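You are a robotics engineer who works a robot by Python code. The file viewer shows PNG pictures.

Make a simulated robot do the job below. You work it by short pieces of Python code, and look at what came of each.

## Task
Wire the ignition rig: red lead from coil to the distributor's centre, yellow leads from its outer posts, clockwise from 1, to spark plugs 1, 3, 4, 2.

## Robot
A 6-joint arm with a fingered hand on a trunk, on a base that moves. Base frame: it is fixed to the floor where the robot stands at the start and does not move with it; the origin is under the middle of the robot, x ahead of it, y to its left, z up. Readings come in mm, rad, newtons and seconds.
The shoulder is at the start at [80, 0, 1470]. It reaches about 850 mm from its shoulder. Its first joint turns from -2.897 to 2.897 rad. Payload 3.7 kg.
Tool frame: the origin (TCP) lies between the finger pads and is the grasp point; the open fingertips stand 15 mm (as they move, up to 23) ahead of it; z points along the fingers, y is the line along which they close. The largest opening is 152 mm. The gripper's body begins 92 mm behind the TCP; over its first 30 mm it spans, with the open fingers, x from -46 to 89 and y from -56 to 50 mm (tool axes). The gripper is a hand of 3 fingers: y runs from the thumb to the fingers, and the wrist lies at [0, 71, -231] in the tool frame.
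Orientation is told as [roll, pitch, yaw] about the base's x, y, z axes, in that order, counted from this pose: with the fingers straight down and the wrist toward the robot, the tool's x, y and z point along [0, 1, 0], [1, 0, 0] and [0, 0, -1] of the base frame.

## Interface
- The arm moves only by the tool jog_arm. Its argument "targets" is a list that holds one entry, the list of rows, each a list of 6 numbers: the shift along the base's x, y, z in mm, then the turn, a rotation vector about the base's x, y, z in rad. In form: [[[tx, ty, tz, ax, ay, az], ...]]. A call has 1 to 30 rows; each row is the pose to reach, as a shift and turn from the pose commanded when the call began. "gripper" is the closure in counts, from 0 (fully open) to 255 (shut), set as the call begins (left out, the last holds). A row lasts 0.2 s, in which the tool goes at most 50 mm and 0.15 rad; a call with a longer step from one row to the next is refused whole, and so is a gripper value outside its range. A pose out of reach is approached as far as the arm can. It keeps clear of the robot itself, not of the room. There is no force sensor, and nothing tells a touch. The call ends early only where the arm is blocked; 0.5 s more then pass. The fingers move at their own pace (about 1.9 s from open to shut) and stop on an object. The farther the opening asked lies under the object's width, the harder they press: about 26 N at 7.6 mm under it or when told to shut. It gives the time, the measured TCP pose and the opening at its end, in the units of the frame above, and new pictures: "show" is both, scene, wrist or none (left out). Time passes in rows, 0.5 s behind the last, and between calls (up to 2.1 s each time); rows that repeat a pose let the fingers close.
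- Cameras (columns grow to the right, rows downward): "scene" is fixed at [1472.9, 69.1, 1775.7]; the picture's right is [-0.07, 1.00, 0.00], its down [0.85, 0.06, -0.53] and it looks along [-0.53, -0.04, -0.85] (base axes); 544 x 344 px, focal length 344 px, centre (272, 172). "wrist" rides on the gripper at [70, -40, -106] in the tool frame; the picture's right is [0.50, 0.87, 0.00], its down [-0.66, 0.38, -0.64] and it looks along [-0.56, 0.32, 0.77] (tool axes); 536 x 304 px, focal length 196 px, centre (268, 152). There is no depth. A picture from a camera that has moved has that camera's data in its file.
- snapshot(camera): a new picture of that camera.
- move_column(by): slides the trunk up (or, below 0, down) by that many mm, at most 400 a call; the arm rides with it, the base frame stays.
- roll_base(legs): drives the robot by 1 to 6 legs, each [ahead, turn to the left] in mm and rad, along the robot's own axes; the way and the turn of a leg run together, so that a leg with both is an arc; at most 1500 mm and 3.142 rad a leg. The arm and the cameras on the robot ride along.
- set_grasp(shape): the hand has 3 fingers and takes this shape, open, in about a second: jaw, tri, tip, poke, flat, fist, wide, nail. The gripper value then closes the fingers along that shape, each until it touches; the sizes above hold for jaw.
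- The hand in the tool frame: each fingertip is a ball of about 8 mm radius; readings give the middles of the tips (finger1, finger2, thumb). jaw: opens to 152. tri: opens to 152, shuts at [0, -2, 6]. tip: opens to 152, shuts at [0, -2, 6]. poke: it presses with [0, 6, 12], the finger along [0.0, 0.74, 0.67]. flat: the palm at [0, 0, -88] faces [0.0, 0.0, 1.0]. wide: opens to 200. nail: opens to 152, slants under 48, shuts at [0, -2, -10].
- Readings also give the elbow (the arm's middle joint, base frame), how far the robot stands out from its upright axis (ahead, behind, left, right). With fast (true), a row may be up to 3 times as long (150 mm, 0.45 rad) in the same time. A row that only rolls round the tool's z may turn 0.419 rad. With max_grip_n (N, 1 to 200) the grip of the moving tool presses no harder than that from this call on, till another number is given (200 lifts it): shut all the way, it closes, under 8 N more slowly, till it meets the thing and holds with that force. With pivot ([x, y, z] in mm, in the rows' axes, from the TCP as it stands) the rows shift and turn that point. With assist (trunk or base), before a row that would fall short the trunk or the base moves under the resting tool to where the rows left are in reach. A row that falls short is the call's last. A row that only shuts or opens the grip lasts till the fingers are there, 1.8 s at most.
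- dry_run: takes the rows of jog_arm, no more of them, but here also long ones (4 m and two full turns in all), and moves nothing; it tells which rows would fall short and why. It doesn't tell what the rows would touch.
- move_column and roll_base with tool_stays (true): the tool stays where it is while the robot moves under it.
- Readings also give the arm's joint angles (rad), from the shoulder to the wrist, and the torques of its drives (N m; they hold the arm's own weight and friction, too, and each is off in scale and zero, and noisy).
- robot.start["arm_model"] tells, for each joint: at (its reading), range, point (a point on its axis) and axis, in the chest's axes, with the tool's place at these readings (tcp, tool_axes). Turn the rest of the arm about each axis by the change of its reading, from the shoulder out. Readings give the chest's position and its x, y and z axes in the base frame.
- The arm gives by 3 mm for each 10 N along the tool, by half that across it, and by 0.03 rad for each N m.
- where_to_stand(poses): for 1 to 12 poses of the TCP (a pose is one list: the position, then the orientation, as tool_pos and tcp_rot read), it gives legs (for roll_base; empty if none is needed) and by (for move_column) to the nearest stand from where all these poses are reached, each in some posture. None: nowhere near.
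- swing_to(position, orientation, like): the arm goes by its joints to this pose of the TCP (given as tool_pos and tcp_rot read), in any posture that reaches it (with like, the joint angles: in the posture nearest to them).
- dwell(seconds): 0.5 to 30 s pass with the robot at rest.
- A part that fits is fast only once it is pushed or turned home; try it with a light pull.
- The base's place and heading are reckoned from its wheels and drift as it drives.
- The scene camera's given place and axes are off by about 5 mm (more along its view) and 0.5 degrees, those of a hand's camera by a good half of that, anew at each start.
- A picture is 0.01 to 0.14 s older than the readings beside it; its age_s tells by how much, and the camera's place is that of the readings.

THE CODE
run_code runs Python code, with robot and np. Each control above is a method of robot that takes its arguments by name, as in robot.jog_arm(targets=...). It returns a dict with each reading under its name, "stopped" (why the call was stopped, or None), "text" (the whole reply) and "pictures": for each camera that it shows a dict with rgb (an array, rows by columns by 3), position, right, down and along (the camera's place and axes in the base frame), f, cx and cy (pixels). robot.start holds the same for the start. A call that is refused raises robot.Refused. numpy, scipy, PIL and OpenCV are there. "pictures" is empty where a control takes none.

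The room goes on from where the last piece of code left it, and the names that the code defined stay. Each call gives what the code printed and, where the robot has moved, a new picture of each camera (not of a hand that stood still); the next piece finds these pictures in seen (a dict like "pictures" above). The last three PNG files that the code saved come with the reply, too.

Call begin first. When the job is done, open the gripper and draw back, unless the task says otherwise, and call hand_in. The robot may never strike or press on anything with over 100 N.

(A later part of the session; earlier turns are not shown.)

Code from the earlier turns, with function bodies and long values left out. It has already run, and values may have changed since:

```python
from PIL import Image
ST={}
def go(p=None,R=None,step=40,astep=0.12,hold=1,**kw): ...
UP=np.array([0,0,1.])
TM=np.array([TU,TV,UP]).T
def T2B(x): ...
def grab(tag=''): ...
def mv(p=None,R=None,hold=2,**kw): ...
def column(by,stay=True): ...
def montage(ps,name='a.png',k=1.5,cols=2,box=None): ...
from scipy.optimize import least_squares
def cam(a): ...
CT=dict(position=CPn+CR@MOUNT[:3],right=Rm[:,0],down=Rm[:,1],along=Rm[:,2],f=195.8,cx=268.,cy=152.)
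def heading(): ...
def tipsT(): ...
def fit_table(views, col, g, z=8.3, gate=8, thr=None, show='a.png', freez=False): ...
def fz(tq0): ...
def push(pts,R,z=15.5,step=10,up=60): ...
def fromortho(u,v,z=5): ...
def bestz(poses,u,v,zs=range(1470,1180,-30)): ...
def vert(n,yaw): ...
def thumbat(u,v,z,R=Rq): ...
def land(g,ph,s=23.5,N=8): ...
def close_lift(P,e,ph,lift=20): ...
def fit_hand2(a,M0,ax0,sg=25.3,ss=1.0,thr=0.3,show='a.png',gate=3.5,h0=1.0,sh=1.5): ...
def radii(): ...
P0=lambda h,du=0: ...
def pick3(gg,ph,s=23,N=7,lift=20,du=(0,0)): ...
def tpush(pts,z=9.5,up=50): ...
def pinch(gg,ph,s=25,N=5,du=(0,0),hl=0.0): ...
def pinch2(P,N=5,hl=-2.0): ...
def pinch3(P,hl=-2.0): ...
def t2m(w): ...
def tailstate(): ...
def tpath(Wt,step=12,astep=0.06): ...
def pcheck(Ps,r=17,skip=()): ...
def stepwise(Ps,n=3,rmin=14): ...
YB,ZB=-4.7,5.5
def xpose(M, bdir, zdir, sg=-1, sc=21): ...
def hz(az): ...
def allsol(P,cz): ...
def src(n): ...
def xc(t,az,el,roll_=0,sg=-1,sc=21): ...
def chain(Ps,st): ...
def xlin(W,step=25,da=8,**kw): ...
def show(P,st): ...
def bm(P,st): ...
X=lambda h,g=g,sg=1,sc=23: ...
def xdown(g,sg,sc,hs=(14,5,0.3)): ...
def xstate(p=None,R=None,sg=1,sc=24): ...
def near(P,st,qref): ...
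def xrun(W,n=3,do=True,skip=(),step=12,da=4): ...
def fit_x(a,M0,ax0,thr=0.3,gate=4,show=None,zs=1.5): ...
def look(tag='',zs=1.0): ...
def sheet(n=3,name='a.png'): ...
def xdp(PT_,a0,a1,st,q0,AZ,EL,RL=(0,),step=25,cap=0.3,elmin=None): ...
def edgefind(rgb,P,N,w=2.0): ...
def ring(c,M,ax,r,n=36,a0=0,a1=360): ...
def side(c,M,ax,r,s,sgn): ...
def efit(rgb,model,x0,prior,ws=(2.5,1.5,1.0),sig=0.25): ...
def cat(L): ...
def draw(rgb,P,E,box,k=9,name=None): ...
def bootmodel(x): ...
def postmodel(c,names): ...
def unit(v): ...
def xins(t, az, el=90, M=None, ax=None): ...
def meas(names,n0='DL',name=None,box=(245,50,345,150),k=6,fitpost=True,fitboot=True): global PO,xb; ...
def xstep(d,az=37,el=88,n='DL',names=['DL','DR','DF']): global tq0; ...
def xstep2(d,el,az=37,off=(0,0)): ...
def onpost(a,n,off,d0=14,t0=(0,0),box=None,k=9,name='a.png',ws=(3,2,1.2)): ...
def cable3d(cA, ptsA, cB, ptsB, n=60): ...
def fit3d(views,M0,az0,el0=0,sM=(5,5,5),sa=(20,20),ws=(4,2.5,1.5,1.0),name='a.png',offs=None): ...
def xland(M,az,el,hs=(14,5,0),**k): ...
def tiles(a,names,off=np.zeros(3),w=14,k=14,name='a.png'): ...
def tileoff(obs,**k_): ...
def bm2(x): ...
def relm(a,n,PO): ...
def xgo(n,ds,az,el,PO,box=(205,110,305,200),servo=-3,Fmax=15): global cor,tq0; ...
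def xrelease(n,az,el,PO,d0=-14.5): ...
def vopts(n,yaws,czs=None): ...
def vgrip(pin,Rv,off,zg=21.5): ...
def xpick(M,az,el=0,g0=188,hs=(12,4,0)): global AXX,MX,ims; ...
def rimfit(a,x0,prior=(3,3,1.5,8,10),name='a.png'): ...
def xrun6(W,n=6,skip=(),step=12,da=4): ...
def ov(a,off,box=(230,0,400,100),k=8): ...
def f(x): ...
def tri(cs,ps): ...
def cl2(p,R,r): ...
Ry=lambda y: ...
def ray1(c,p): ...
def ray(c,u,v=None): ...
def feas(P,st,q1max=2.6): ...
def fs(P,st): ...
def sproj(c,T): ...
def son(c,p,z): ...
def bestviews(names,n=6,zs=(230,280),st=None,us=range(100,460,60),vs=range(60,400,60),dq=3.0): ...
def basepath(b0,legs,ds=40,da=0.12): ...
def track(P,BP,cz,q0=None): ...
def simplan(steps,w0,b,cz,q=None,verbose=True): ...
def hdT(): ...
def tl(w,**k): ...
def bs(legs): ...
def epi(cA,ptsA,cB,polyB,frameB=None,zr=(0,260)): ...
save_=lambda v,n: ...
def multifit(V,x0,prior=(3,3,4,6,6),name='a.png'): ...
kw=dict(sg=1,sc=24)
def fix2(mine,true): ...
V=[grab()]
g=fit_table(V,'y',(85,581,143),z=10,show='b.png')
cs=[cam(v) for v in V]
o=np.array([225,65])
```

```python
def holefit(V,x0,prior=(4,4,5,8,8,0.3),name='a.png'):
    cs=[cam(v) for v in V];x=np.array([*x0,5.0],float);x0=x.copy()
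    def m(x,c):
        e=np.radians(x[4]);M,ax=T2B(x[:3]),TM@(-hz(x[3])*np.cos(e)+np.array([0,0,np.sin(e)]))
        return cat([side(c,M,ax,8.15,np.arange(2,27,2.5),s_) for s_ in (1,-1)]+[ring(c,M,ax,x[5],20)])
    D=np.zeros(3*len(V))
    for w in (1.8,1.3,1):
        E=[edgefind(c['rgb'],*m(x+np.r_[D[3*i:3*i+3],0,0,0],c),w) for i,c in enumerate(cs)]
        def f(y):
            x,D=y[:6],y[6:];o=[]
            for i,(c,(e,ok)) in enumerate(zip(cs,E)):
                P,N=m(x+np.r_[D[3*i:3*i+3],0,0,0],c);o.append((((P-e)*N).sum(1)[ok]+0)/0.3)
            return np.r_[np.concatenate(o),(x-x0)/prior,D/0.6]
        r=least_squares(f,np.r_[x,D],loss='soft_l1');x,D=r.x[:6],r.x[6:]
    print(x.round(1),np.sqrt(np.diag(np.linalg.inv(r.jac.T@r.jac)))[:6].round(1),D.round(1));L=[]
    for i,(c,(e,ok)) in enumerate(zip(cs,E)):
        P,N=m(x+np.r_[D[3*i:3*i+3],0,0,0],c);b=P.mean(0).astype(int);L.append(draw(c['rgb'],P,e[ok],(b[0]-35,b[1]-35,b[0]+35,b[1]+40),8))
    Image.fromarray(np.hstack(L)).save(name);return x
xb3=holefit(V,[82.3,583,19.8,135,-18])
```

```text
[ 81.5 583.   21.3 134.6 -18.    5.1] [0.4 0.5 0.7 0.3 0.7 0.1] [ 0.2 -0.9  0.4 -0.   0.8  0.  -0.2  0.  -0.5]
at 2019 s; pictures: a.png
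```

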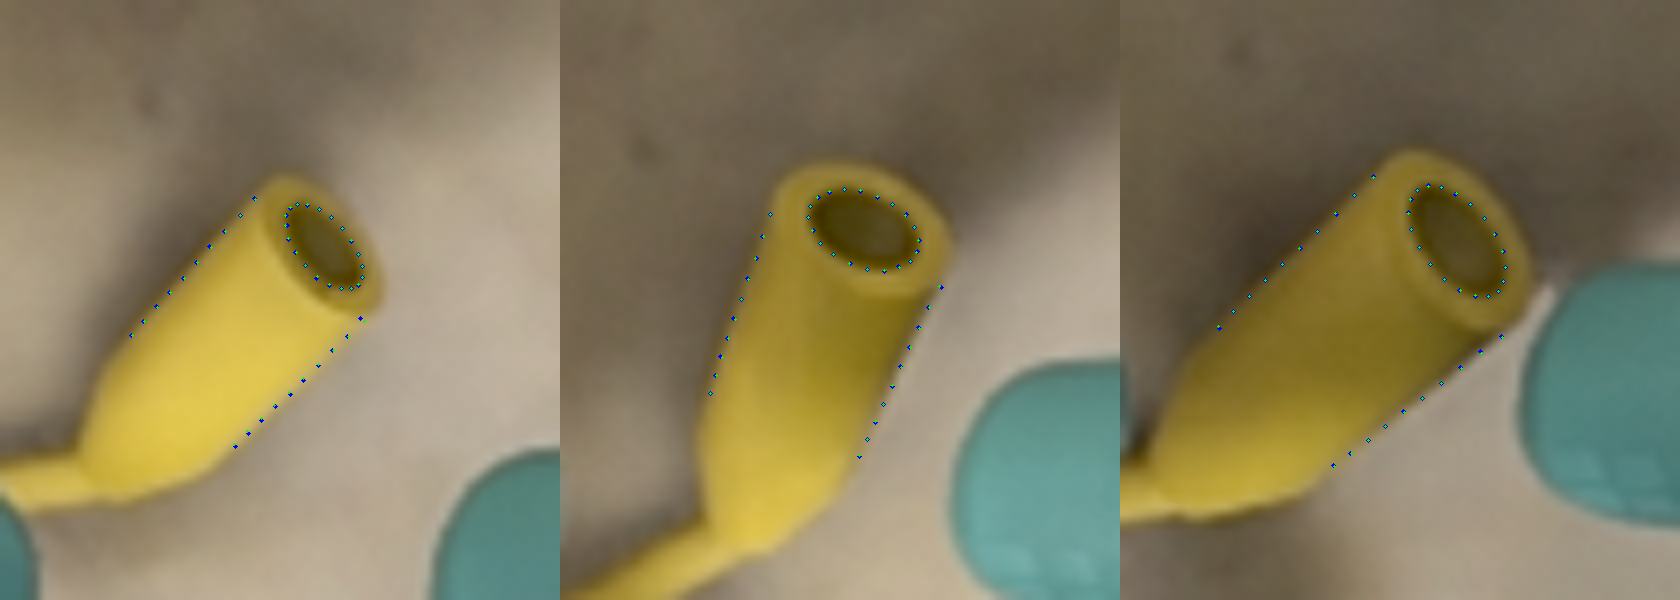

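```python
el0=-9;Mx=np.array([82.3,582.5,18.2]);L=[]
xland(Mx,134.6,el0,(14,5,0),gripper=192,max_grip_n=200);L.append(grab())
for F in (2.5,4.5):go(gripper=255,max_grip_n=F,hold=3)
L.append(grab());print(radii(),tipsT()[:,2].round(1))
mv(*xc(Mx+[0,0,8],134.6,el0,**kw),step=4,hold=0);go(gripper=255,max_grip_n=7,hold=2)
mv(*xc([95,625,24],118,0,**kw),step=8,hold=2);L.append(grab());print(radii())
montage(L,'a.png',4.5,3,(205,60,335,185))
```

```text
h 14 err [-0.3 -1.   1.6] tips z [29.5 23.2 26.7] [26.7 27.5 27.5]
no IK at 0 [886.78 222.19 849.67]
Traceback (most recent call last):
  File "code400", line 2, in <module>
    xland(Mx,134.6,el0,(14,5,0),gripper=192,max_grip_n=200);L.append(grab())
    ~~~~~^^^^^^^^^^^^^^^^^^^^^^^^^^^^^^^^^^^^^^^^^^^^^^^^^^
  File "code263", line 6, in xland
    mv(p+cor,R,hold=3,step=5,astep=0.08,**k);e=p-ST['p']
    ~~^^^^^^^^^^^^^^^^^^^^^^^^^^^^^^^^^^^^^^
  File "code12", line 11, in mv
    check(poses);raise Exception('path not ok')
                 ^^^^^^^^^^^^^^^^^^^^^^^^^^^^^^
Exception: path not ok
at 2020 s; pictures: scene, wrist
```

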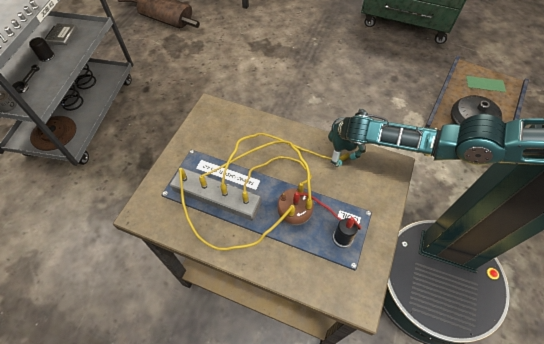

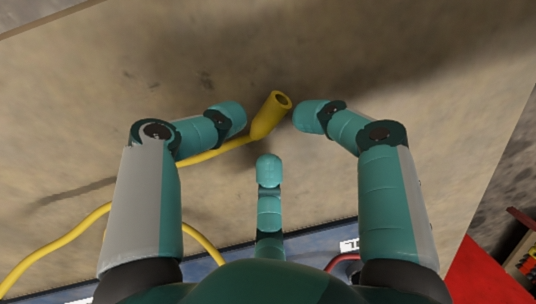

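```python
mv(ST['cp']+UP*25,step=8,hold=0);column(-65,stay=True);L=[]
mv(*xc(Mx+[0,0,30],134.6,el0,**kw),step=8,hold=0)
xland(Mx,134.6,el0,(14,5,0.5),gripper=192,max_grip_n=200);L.append(grab())
for F in (2.5,4.5):go(gripper=255,max_grip_n=F,hold=3)
L.append(grab());print(radii(),tipsT()[:,2].round(1))
mv(*xc(Mx+[0,0,8],134.6,el0,**kw),step=4,hold=0);go(gripper=255,max_grip_n=7,hold=2)
mv(*xc([95,625,24],118,0,**kw),step=8,hold=2);L.append(grab());print(radii())
montage(L,'a.png',4.5,3,(205,60,335,185))
```

```text
h 14 err [-0.3  2.7  0.1] tips z [31.9 24.5 28.1] [28.1 27.5 27.5]
h 5 err [ 0.4 -1.1  1.8] tips z [21.2 13.9 17.4] [28.1 27.5 27.5]
h 0.5 err [1.2 1.5 0.1] tips z [18.4 11.  14.6] [28.1 27.5 27.5]
[17.  14.5 17. ] [17.3 13.7 14.4]
[15.5 14.5 18. ]
at 2033 s; pictures: scene, wrist, a.png
```

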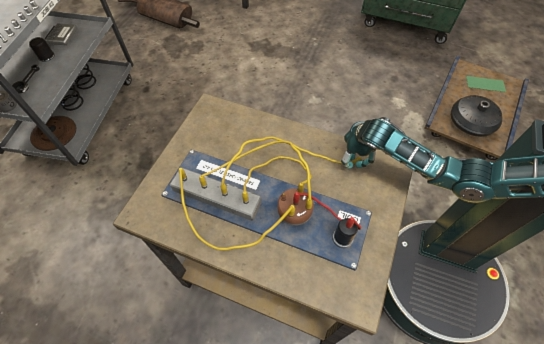

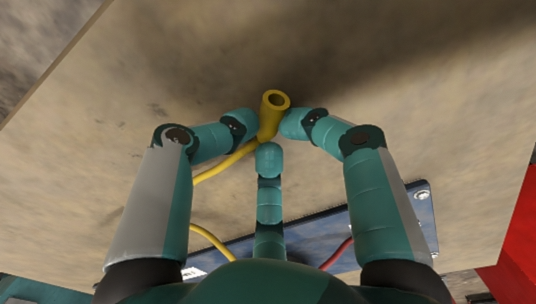

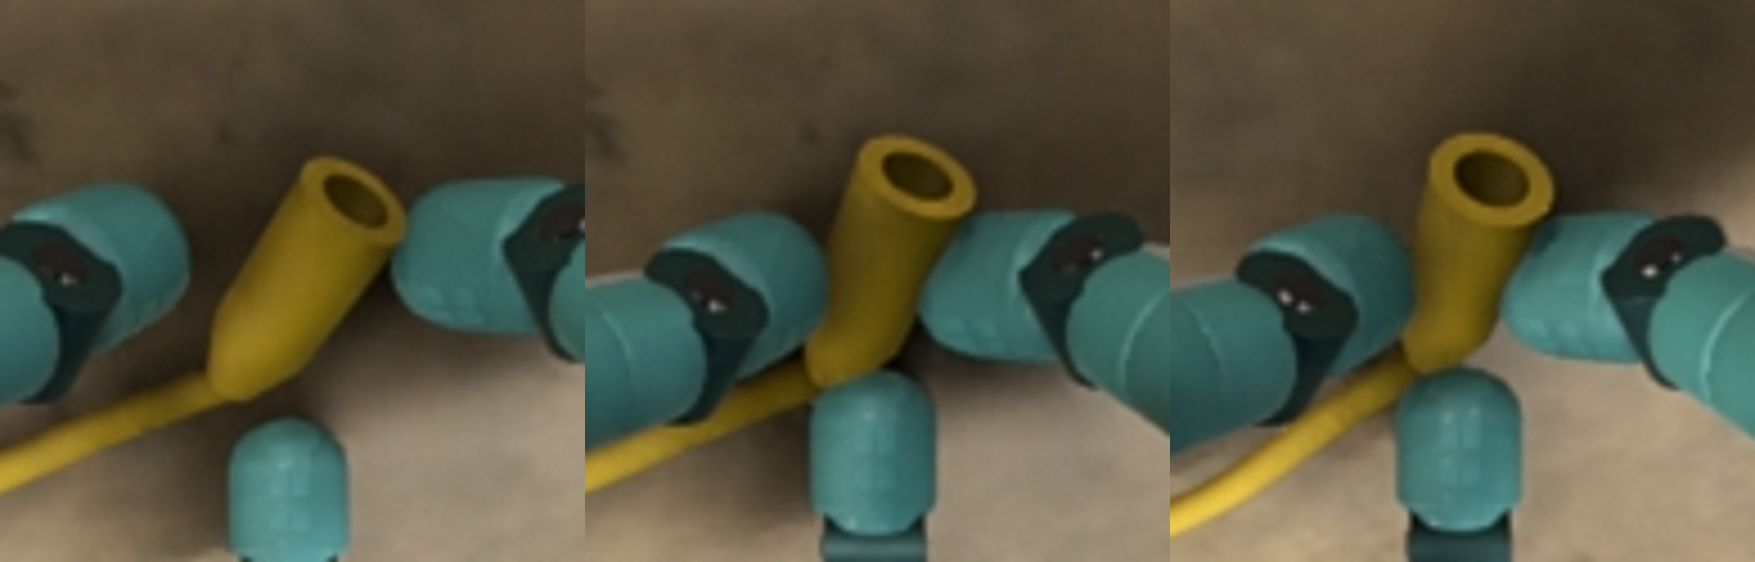

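```python
mv(*xc([97,634,22],114,0,**kw),step=6,hold=0);mv(*xc([97,631,16],114,0,**kw),step=3,hold=1)
go(gripper=222,max_grip_n=4,hold=1);go(gripper=188,max_grip_n=200,hold=4);V=[grab()]
mv(*xc([97,631,32],114,0,**kw),step=6,hold=2);V.append(grab());mv(*xc([97,631,50],135,0,**kw),step=8,hold=2);V.append(grab())
montage(V,'a.png',4.5,3,(205,50,335,185))
```

```text
at 2040 s; pictures: scene, wrist, a.png
```

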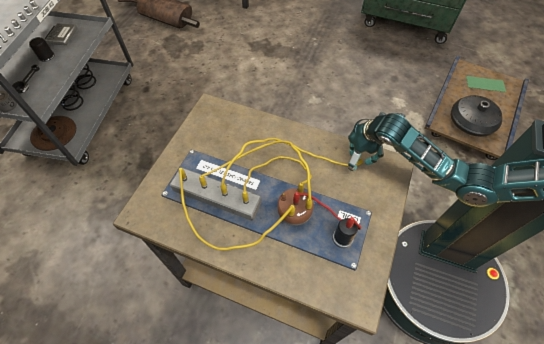

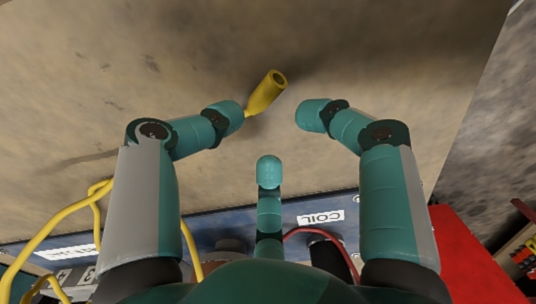

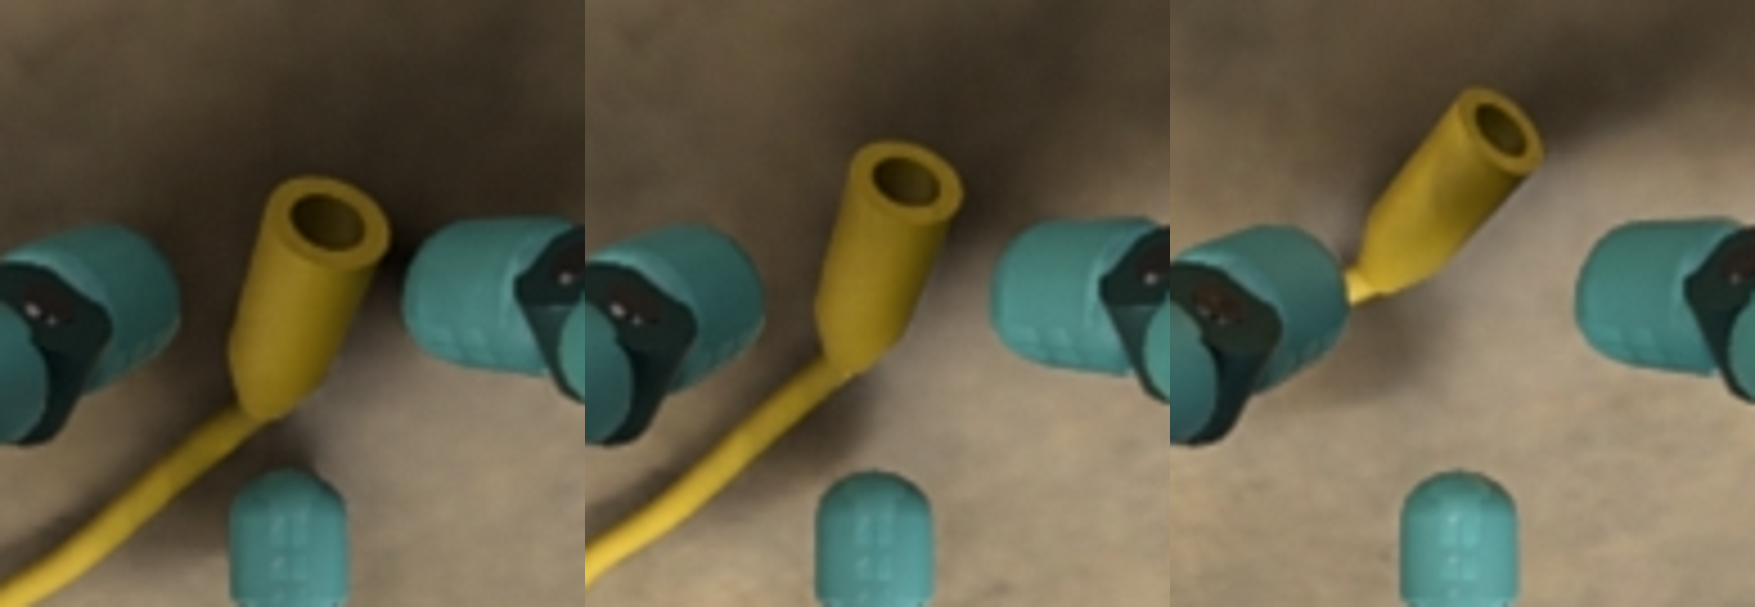

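```python
xb3=holefit(V,[94,630,21,118,-18],prior=(6,6,5,10,6,0.3));xb3=holefit(V,xb3[:5])
```

```text
[ 92.  630.5  22.1 121.2 -18.    4.8] [0.6 0.4 1.2 0.6 1.6 0.1] [-0.3 -0.2 -0.1  0.1  0.4  0.1  0.1 -0.2  0. ]
[ 90.7 631.2  24.4 122.5 -24.    4.8] [0.5 0.4 1.1 0.6 1.6 0.1] [-0.2 -0.1  0.1 -0.1  0.2 -0.1  0.3 -0.2  0.1]
at 2040 s; pictures: a.png
```

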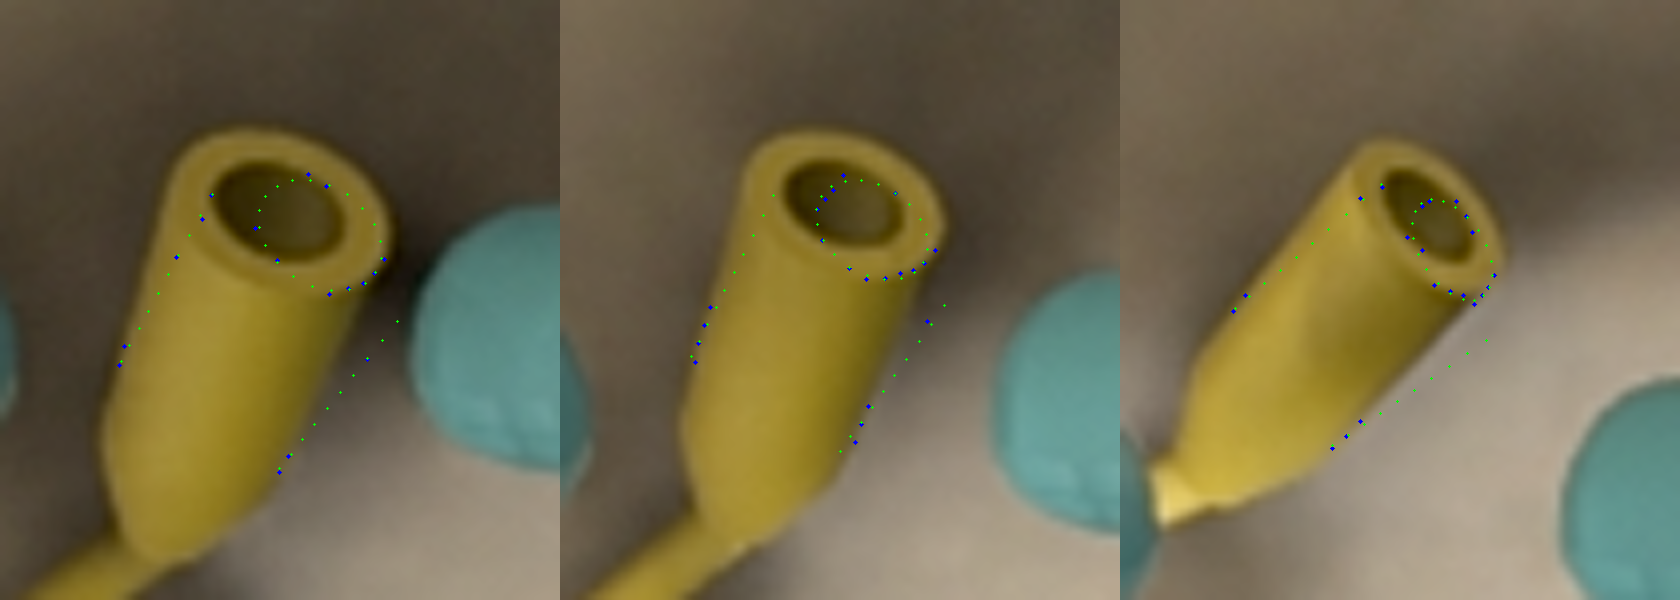

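```python
cs=[cam(v) for v in V];o=np.array([205,50]);ms=[son(c,np.array(p)/4.5+o,21.3) for c,p in zip(cs,((328,221),(907-585,182),(1500-1170,131)))];print(np.round(ms,1))
ts=[son(c,np.array(p)/4.5+o,8.5) for c,p in zip(cs,((265,400),(848-585,358),(1380-1170,277)))];d=np.mean(ms,0)-np.mean(ts,0);print(d)
xb3=holefit(V,[*np.mean(ms,0),np.degrees(np.arctan2(d[1],d[0])),-18])
```

```text
[[ 88.4 629.1  21.3]
 [ 88.6 630.2  21.3]
 [ 88.7 629.3  21.3]]
[-25.87  29.51  12.8 ]
[ 88.8 629.5  20.8 130.2 -17.8   5.1] [0.4 0.5 0.6 0.2 0.7 0.1] [-0.  -0.6 -0.1  0.   0.5 -0.1 -0.   0.   0.2]
at 2040 s; pictures: a.png
```

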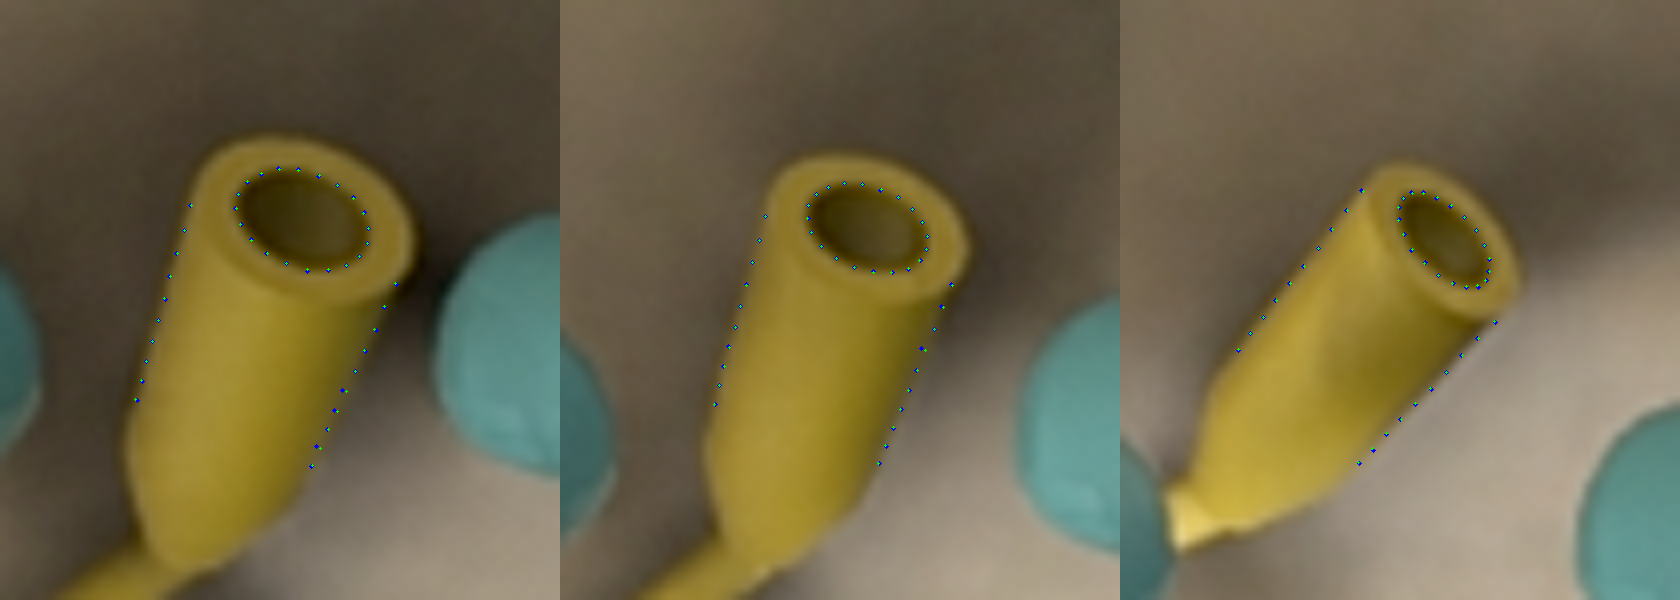

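```python
kw=dict(sg=1,sc=22);azh,elh=127,-15;M0=np.array([89.5,629,0])+hz(40)*1.5;ims=[];MX,AXX=np.array([22,-6,5.3]),np.array([-1.,0,0]);L=[]
print(fs(xc(M0+[0,0,17],azh,elh,**kw),(ST['chest'],heading())))
mv(*xc(M0+[0,0,45],azh,elh,**kw),step=8,hold=2,gripper=195,max_grip_n=200);tq0=np.array(ST['r']['joint torques']);cor=np.zeros(3)
for z in (34,27,23.5,22):
    p,R=xc(M0+[0,0,z],azh,elh,**kw);mv(p+cor,R,step=4,hold=3);e=p-ST['p'];print(z,(e@TM).round(1),tipsT()[:,2].round(1),fz(tq0).round(1),radii())
    if z>23:cor+=0.6*e*np.array([1,1,0.5])
a=grab();x=holefit([a],xb3[:5],name='a.png');c=cam(a)
e=np.radians(x[4]);Mt=(T2B(x[:3])-a['tp'])@a['tR'];At=(TM@(-hz(x[3])*np.cos(e)+np.array([0,0,np.sin(e)])))@a['tR'];print('in hand',Mt.round(1),At.round(2))
```

```text
0.54(1.6 0.9 -0.7 -1.5 -2.3)
34 [ 0.2  2.1 -0. ] [34.1 22.9 28. ] [ 0.  -0.2 -0.2] [25.2 25.5 25.9]
27 [1.2 1.5 1. ] [26.1 14.9 20. ] [ 0.1 -0.3  0.3] [25.2 25.5 25.9]
23.5 [-0.4 -0.8  0.3] [23.3 12.1 17.2] [-0.  -0.2 -0. ] [25.2 25.5 25.9]
22 [-1.4 -0.9  0.6] [21.4 10.3 15.4] [ 0.3 -0.3  0.8] [25.2 25.5 25.9]
[ 88.8 628.6  22.5 130.4 -17.4   5. ] [0.6 0.6 0.9 0.4 1.  0.1] [ 0. -0.  0.]
in hand [22.4 -8.4  4.6] [-1.    0.05  0.04]
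at 2045 s; pictures: scene, wrist, a.png
```

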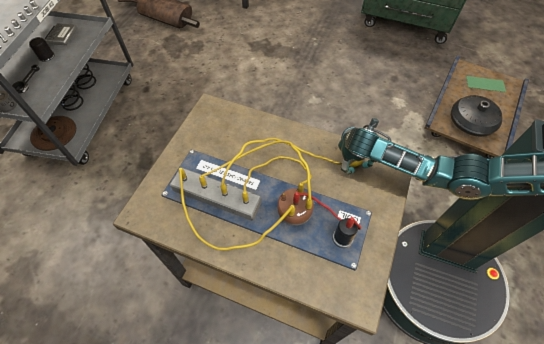

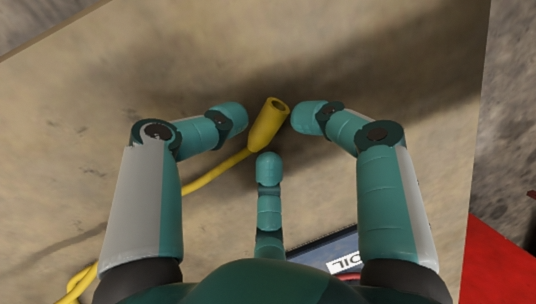

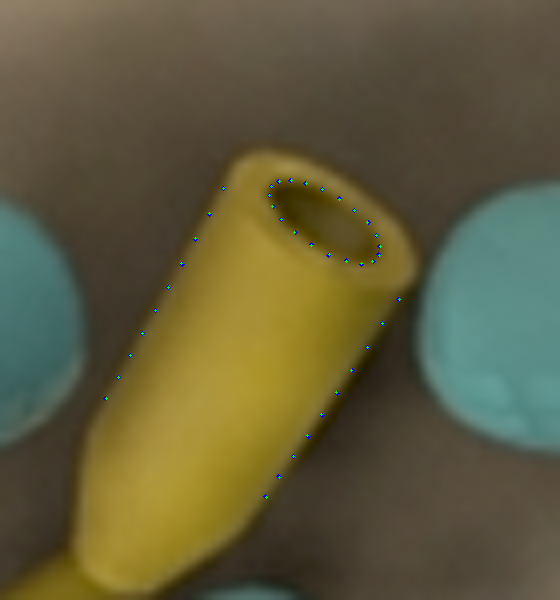

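```python
def inhand(x0=None,show=True):
    global xh
    a=grab();x0=xh if x0 is None else x0
    def m(x):
        M=x[:3];ax=unit([-1,x[3],x[4]]);return cat([ring(CT,M,ax,5.08,20),ring(CT,M,ax,8.15,20),side(CT,M,ax,8.15,np.arange(2,15,1.5),-1),side(CT,M,ax,8.15,np.arange(2,6,1.5),1)])
    x,sd,P,E,rms=efit(a['rgb'],m,np.array(x0,float),np.array([2,2,2.5,0.08,0.1]),ws=(1.6,1.2,1.0));xh=x
    print('in hand',x.round(2),'rms %.2f'%rms,radii(),np.array(ST['r']['fingertips'])[:,2],tipsT()[:,2].round(1));ims.append(draw(a['rgb'],P,E,(235,80,315,165),6));return x
ims=[];xh=np.r_[Mt,0.05,0.04];inhand()
def at(z,**k):p,R=xc(M0+[0,0,z],azh,elh,**kw);mv(p+cor,R,step=3,**k)
at(21,hold=2,gripper=204);at(20,hold=3,gripper=255,max_grip_n=2.5);inhand();print(fz(tq0).round(1))
at(18.6,hold=3,gripper=255,max_grip_n=4.5);inhand();print(fz(tq0).round(1))
at(17.6,hold=3,gripper=255,max_grip_n=7);inhand();print(fz(tq0).round(1))
at(28,hold=2);inhand()
go(gripper=255,max_grip_n=9.5,hold=3);go(gripper=255,max_grip_n=12,hold=3);inhand();sheet()
```

```text
in hand [22.64 -7.23  5.09  0.06  0.05] rms 0.14 [25.2 25.5 25.9] [5.4 5.2 5.9] [21.4 10.3 15.4]
in hand [24.21 -8.74  2.24  0.1   0.34] rms 0.46 [12.7  8.2 20.8] [5.9 6.3 6.2] [17.4 12.3 14.1]
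[0.3 0.1 0.4]
in hand [23.96 -9.79 -0.08  0.12  0.37] rms 0.47 [10.6  7.4 19.5] [5.8 5.4 5.8] [15.9 12.2 13.6]
[ 0.7 -0.5  2.4]
in hand [ 24.83 -10.7   -2.96   0.13   0.22] rms 0.44 [10.6  7.4 19.5] [5.8 5.4 5.8] [15.9 12.2 13.6]
[ 0.5 -0.7  2.4]
in hand [ 25.77 -12.11  -6.12   0.09   0.19] rms 0.26 [ 9.3  5.7 18.3] [6.1 4.9 6.1] [22.9 20.6 21. ]
in hand [ 25.54 -12.94  -6.72   0.23   0.18] rms 0.36 [ 8.7  6.4 11.3] [8.5 6.7 6.3] [22.3 20.8 22.5]
at 2053 s; pictures: scene, wrist, a.png
```

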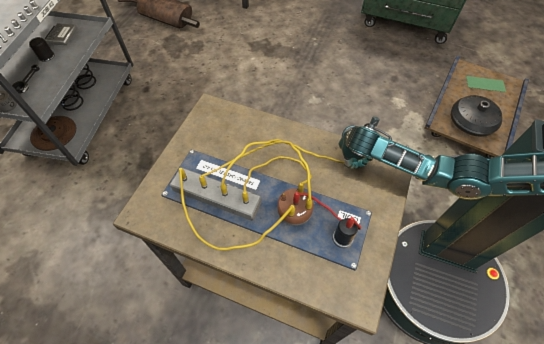

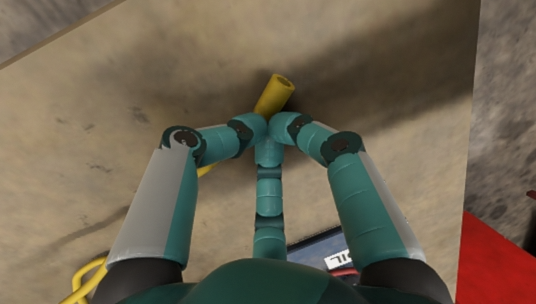

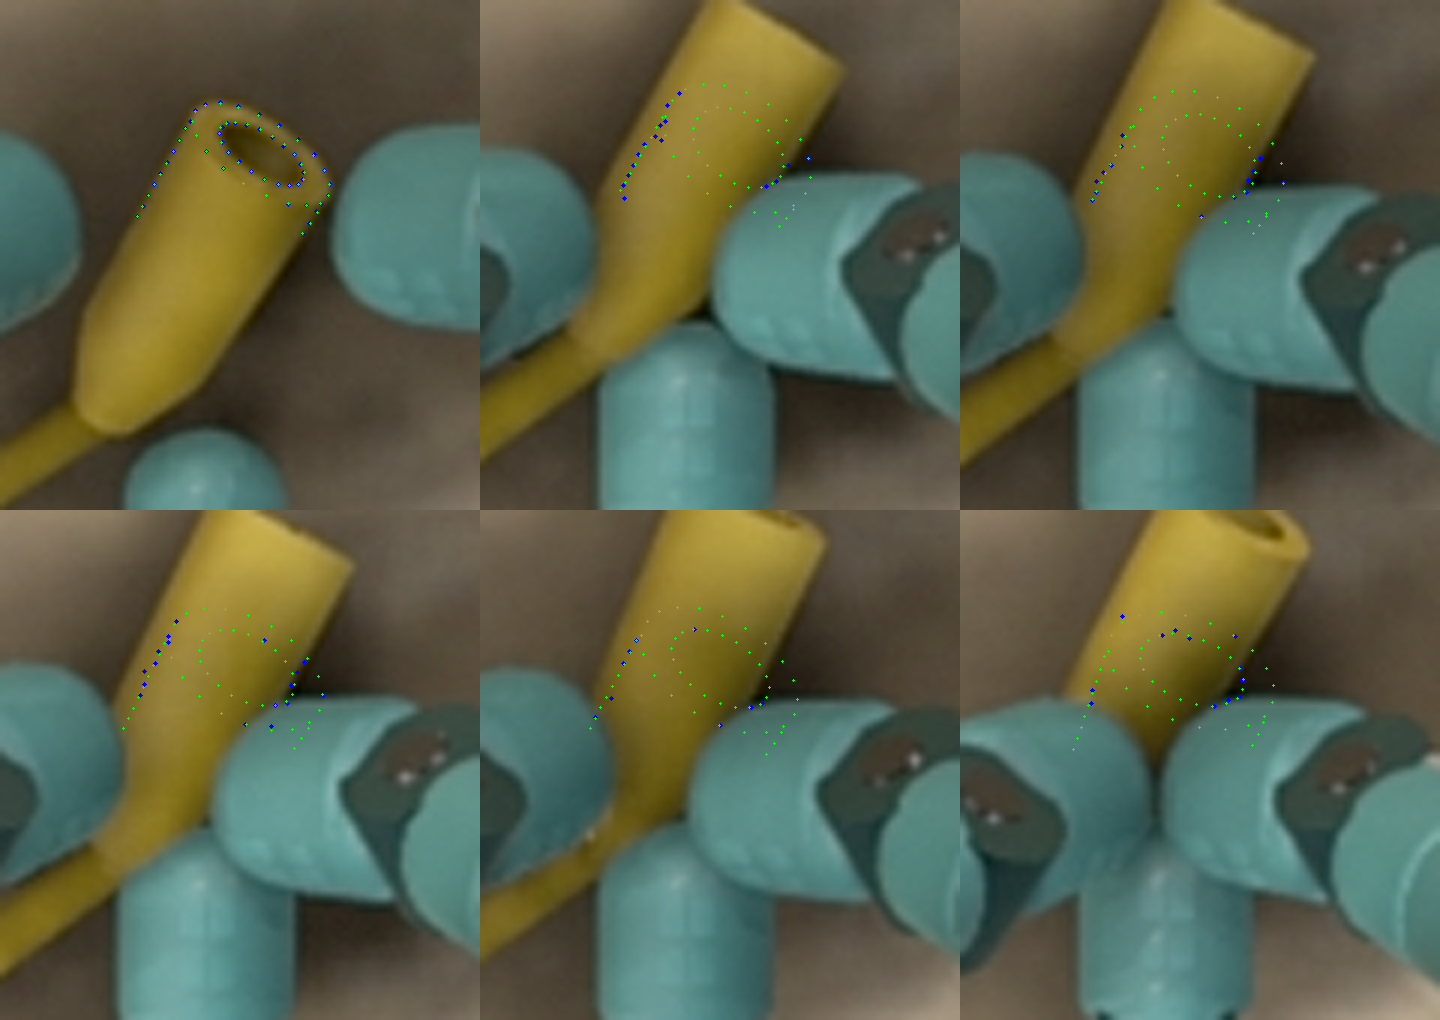

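```python
go(gripper=186,max_grip_n=200,hold=4);V=[]
for t,a_,e_ in (([80,640,36],127,0),([80,640,55],148,0)):mv(*xc(t,a_,e_,**kw),step=8,hold=2);V.append(grab())
montage(V,'a.png',6,2,(205,50,335,185))
```

```text
at 2057 s; pictures: scene, wrist, a.png
```

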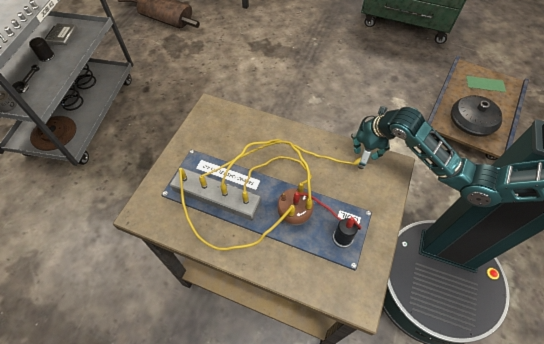

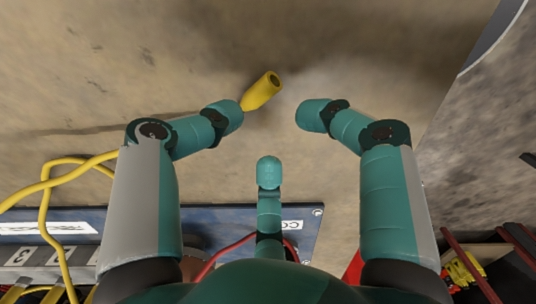

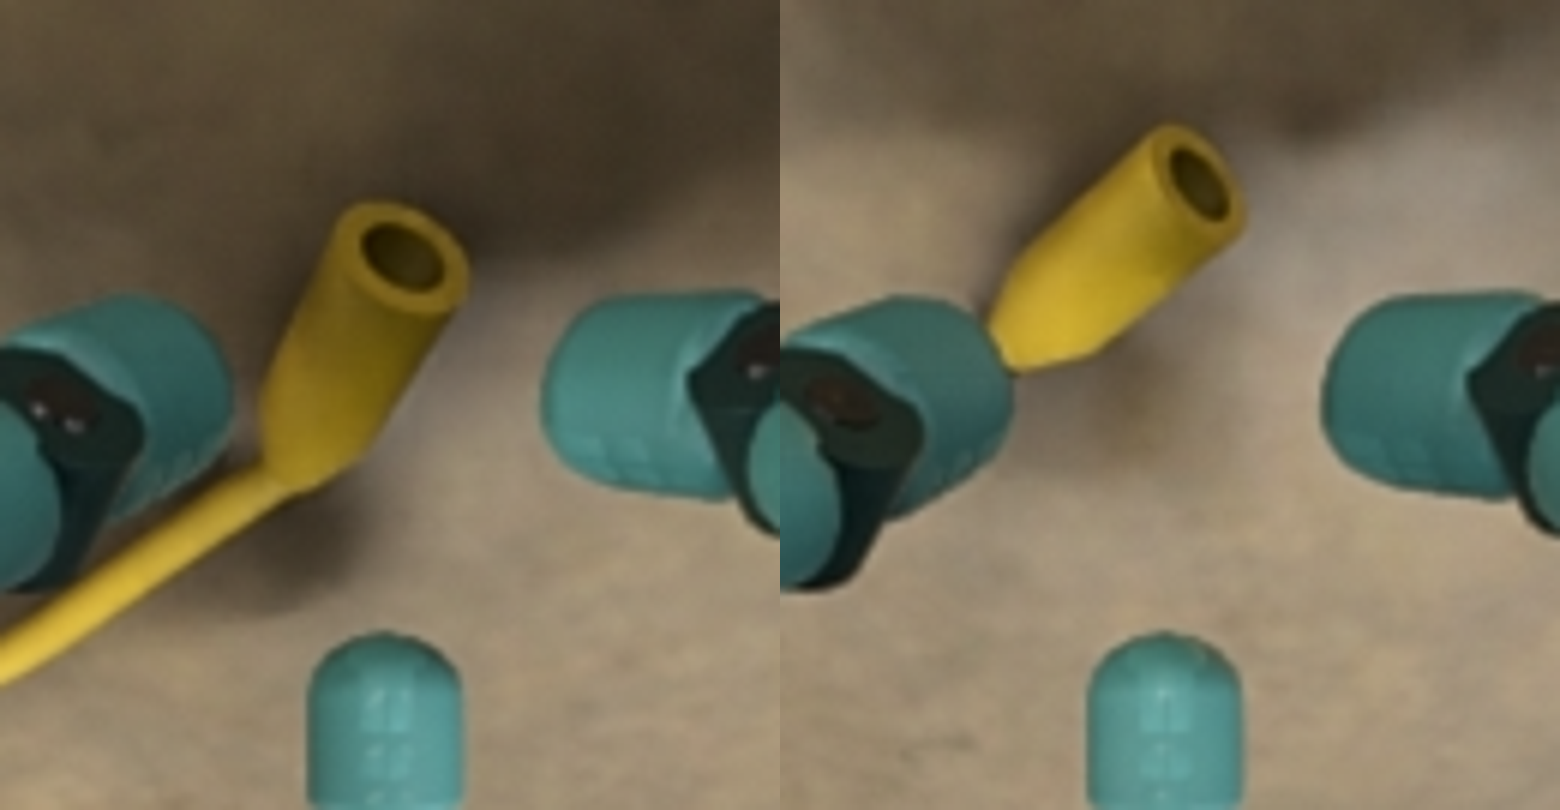

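```python
import inspect
print(YB,ZB,kw,xstate(**kw),radii())
```

```text
-4.7 5.5 {'sg': 1, 'sc': 22} [ 80. 640.  55. 148.  -0.] [28.9 28.8 29.6]
at 2057 s; pictures: none, as the robot has not moved
```

```python
print(len(V))
hp=[(205+402/6,50+257/6),(205+(1199-780)/6,50+184/6)];tp=[(205+290/6,50+478/6),(205+(1010-780)/6,50+352/6)]
for v,h,t in zip(V,hp,tp):
    M=son(cam(v),h,21.3);T_=son(cam(v),t,8.5);d=M-T_;print(M.round(1),T_.round(1),np.degrees(np.arctan2(d[1],d[0])),np.linalg.norm(d))
M0=son(cam(V[0]),hp[0],21.3)
montage(V,'b.png',2,1)
```

```text
2
[ 74.2 635.6  21.3] [103.5 606.9   8.5] 135.55420816892538 42.9424620127341
[ 73.7 635.5  21.3] [102.4 607.5   8.5] 135.7464761978069 42.12453775730864
at 2057 s; pictures: b.png
```

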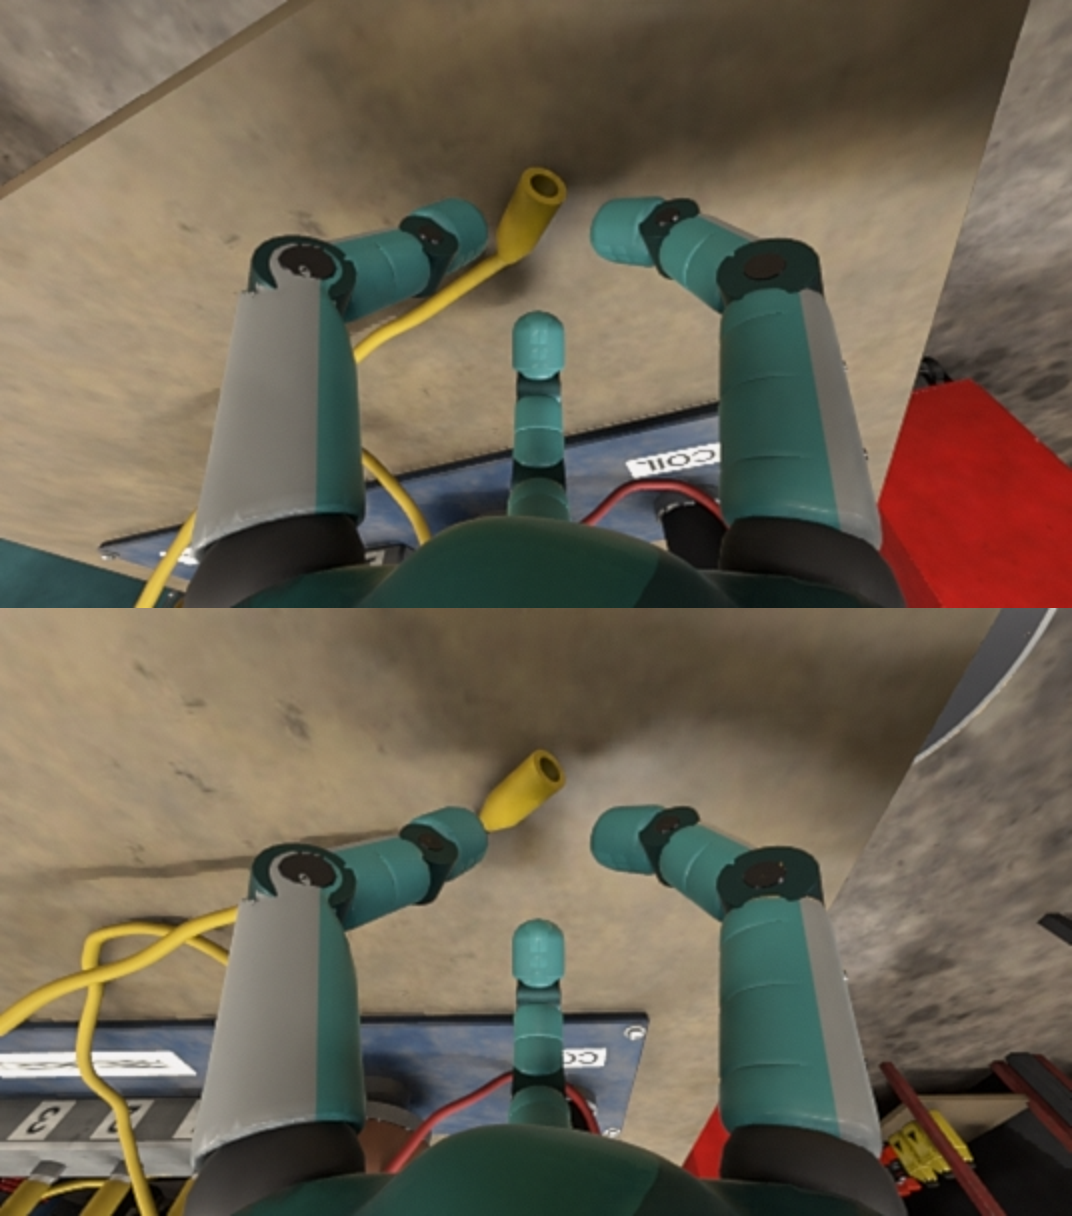

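```python
xf=holefit(V,[74,635.5,21.3,135.5,-18])
xf=holefit(V,xf[:5])
```

```text
[ 73.8 635.7  21.7 134.1 -17.7   5.1] [0.6 0.4 0.8 0.3 0.9 0.1] [ 0.3  0.1  0.  -0.3 -0.1 -0. ]
[ 73.8 635.7  21.8 134.1 -17.7   5.1] [0.6 0.4 0.8 0.3 0.9 0.1] [ 0.3  0.1  0.  -0.3 -0.1 -0. ]
at 2057 s; pictures: a.png
```

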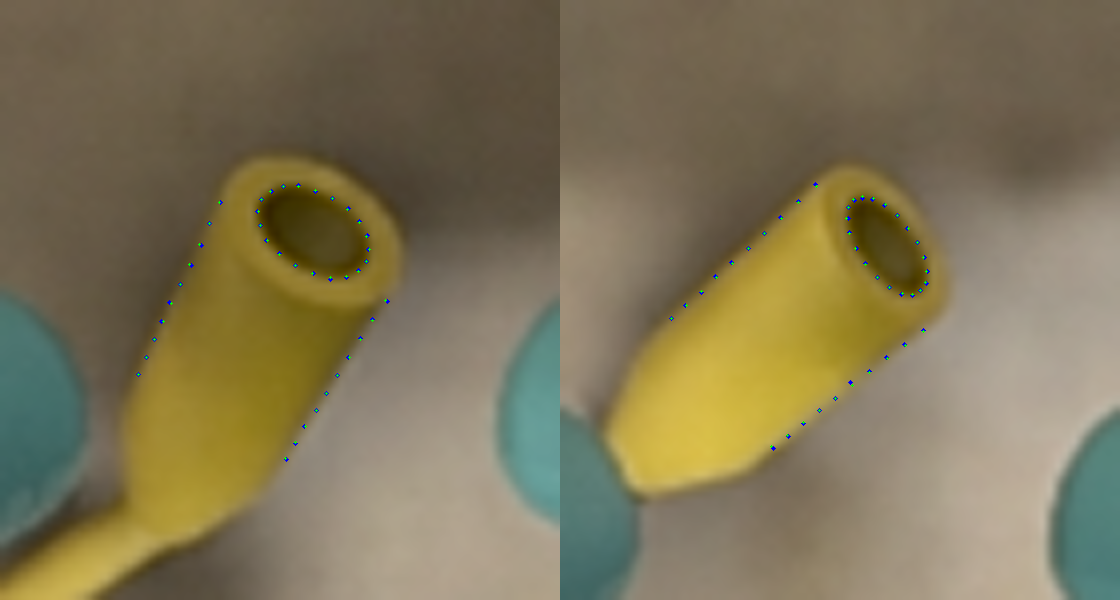

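```python
kw=dict(sg=1,sc=21.5)
azp=131.5;Mt=np.array([74.5,635.2,18.0])
p_,R_=xc(Mt,azp,-10,**kw);yT=R_[:,1]@TM;print(yT.round(2))
Mt=Mt+yT*1.0
mv(*xc(Mt+[0,0,30],azp,-10,**kw),step=8,astep=0.08,gripper=190,max_grip_n=200)
xland(Mt,azp,-10,hs=(14,6))
L=[grab()]
xh=np.array([21.5,-5.7,11,0,0.14]);ims=[]
Mtool=ST['R'].T@(T2B(xf[:3])-ST['p']);print(Mtool)
montage(L,'a.png',6,1,(200,60,340,190))
```

```text
[0.75 0.66 0.  ]
h 14 err [-0.4  1.5  1.3] tips z [30.7 22.1 26.7] [27.7 28.3 28. ]
h 6 err [-0.3 -0.   0.6] tips z [23.5 14.8 19.4] [27.7 28.3 28. ]
[22.27 -6.01  7.22]
at 2062 s; pictures: scene, wrist, a.png
```

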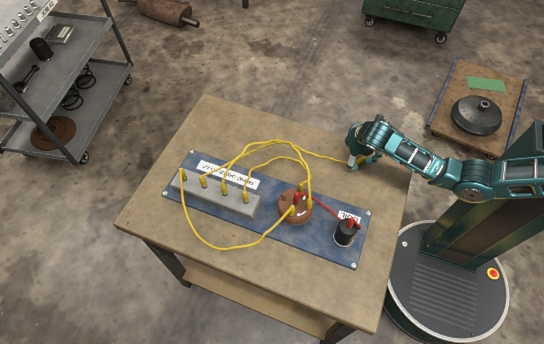

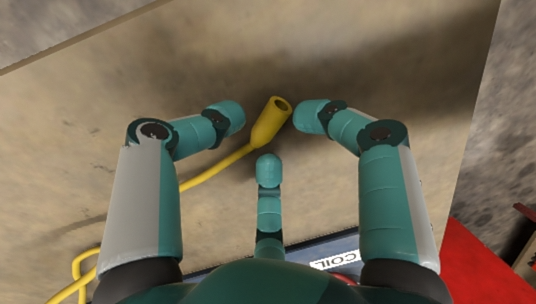

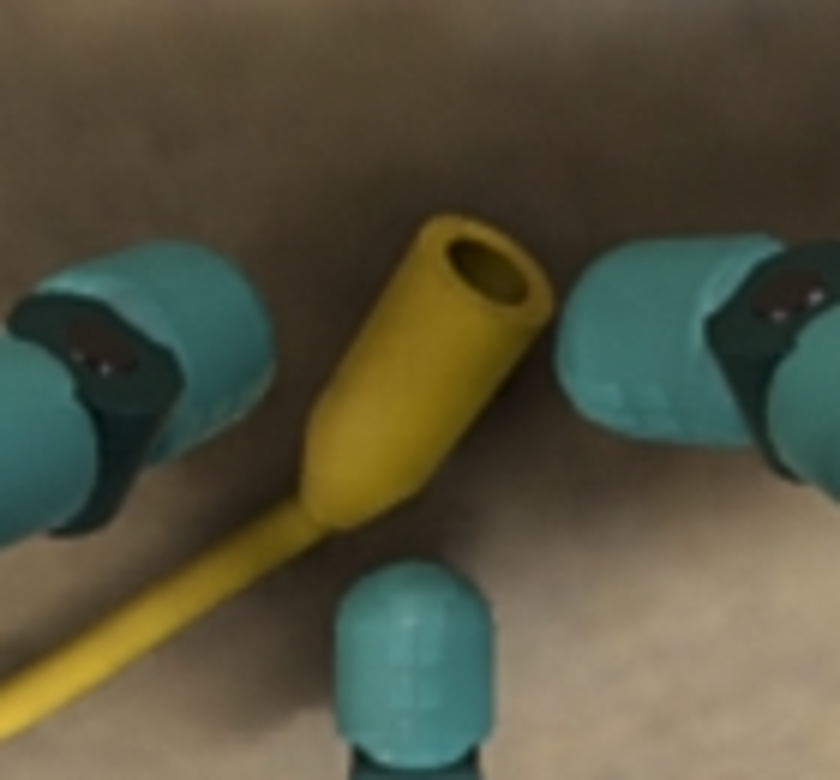

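```python
ims=[];xh=np.array([22.3,-6,7.2,0.03,0.14]);inhand()
cor_=ST['cp']-xc(Mt+[0,0,6],azp,-10,**kw)[0]
p_,R_=xc(Mt,azp,-10,**kw)
mv(p_+cor_,R_,hold=3,step=3,gripper=195,max_grip_n=200);print((p_-ST['p'])@TM)
xh[2]-=5.5;inhand()
sheet(2)
```

```text
in hand [22.97 -5.34  7.08  0.04  0.14] rms 0.17 [27.7 28.3 28. ] [5.7 6.1 5.9] [23.5 14.8 19.4]
[0.12 1.92 0.03]
in hand [22.72 -4.08  4.05  0.04  0.09] rms 0.39 [25.8 25.4 25.8] [5.1 5.8 6.1] [18.4 10.2 13.7]
at 2063 s; pictures: scene, wrist, a.png
```

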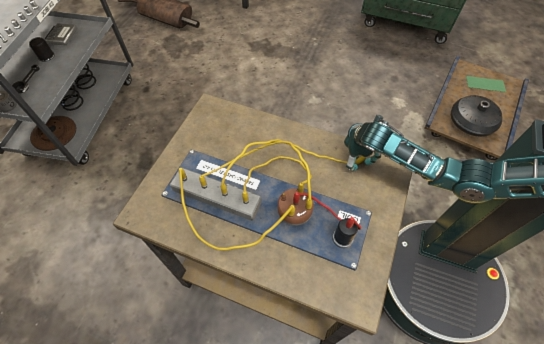

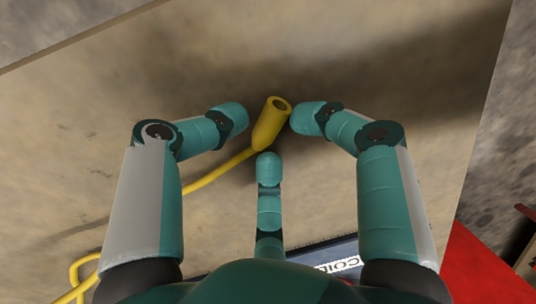

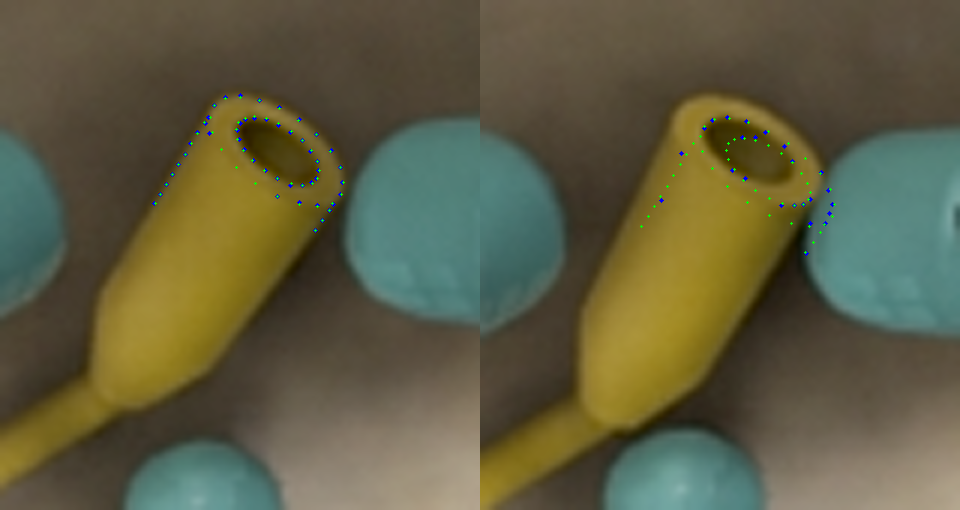

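```python
ims=[]
Mtool=ST['R'].T@(T2B(xf[:3])-ST['p']);print(Mtool)
xh=np.r_[Mtool+[0.7,0.6,0],0.04,0.14];inhand();inhand();sheet(2)
print((ST['R'].T@ST['cR']).round(3))
```

```text
[24.33 -4.41  2.05]
in hand [24.95 -4.72  2.03  0.06  0.08] rms 0.52 [25.8 25.4 25.8] [5.1 5.8 6.1] [18.4 10.2 13.7]
in hand [25.34 -4.97  1.42  0.1   0.08] rms 0.54 [25.8 25.4 25.8] [5.1 5.8 6.1] [18.4 10.2 13.7]
[[ 1. -0.  0.]
 [ 0.  1.  0.]
 [-0. -0.  1.]]
at 2063 s; pictures: a.png
```

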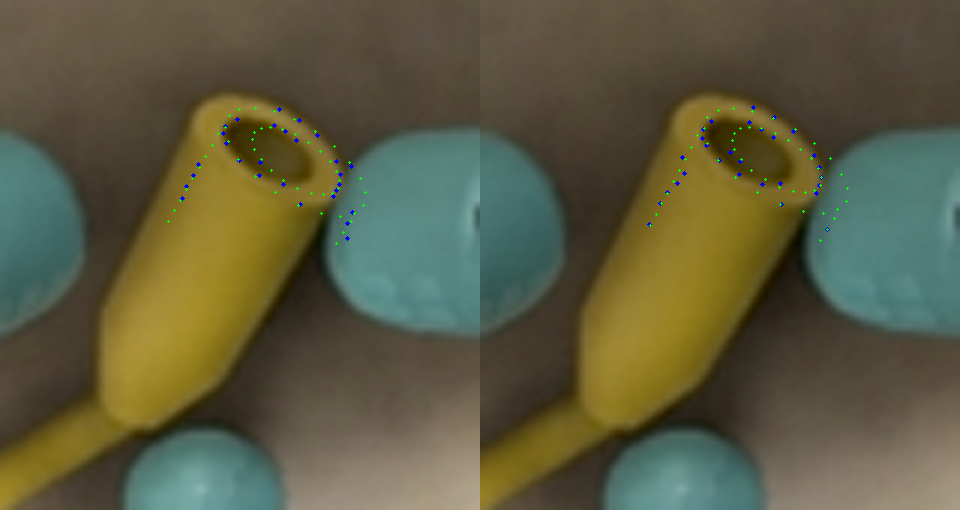

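```python
ims=[]
xh=np.r_[23.3,-6.2,2,0.04,0.14];inhand();inhand();sheet(2)
```

```text
in hand [26.13 -8.82 -3.71  0.08 -0.02] rms 0.31 [25.8 25.4 25.8] [5.1 5.8 6.1] [18.4 10.2 13.7]
in hand [25.39 -8.58 -1.35  0.11 -0.03] rms 0.37 [25.8 25.4 25.8] [5.1 5.8 6.1] [18.4 10.2 13.7]
at 2063 s; pictures: a.png
```

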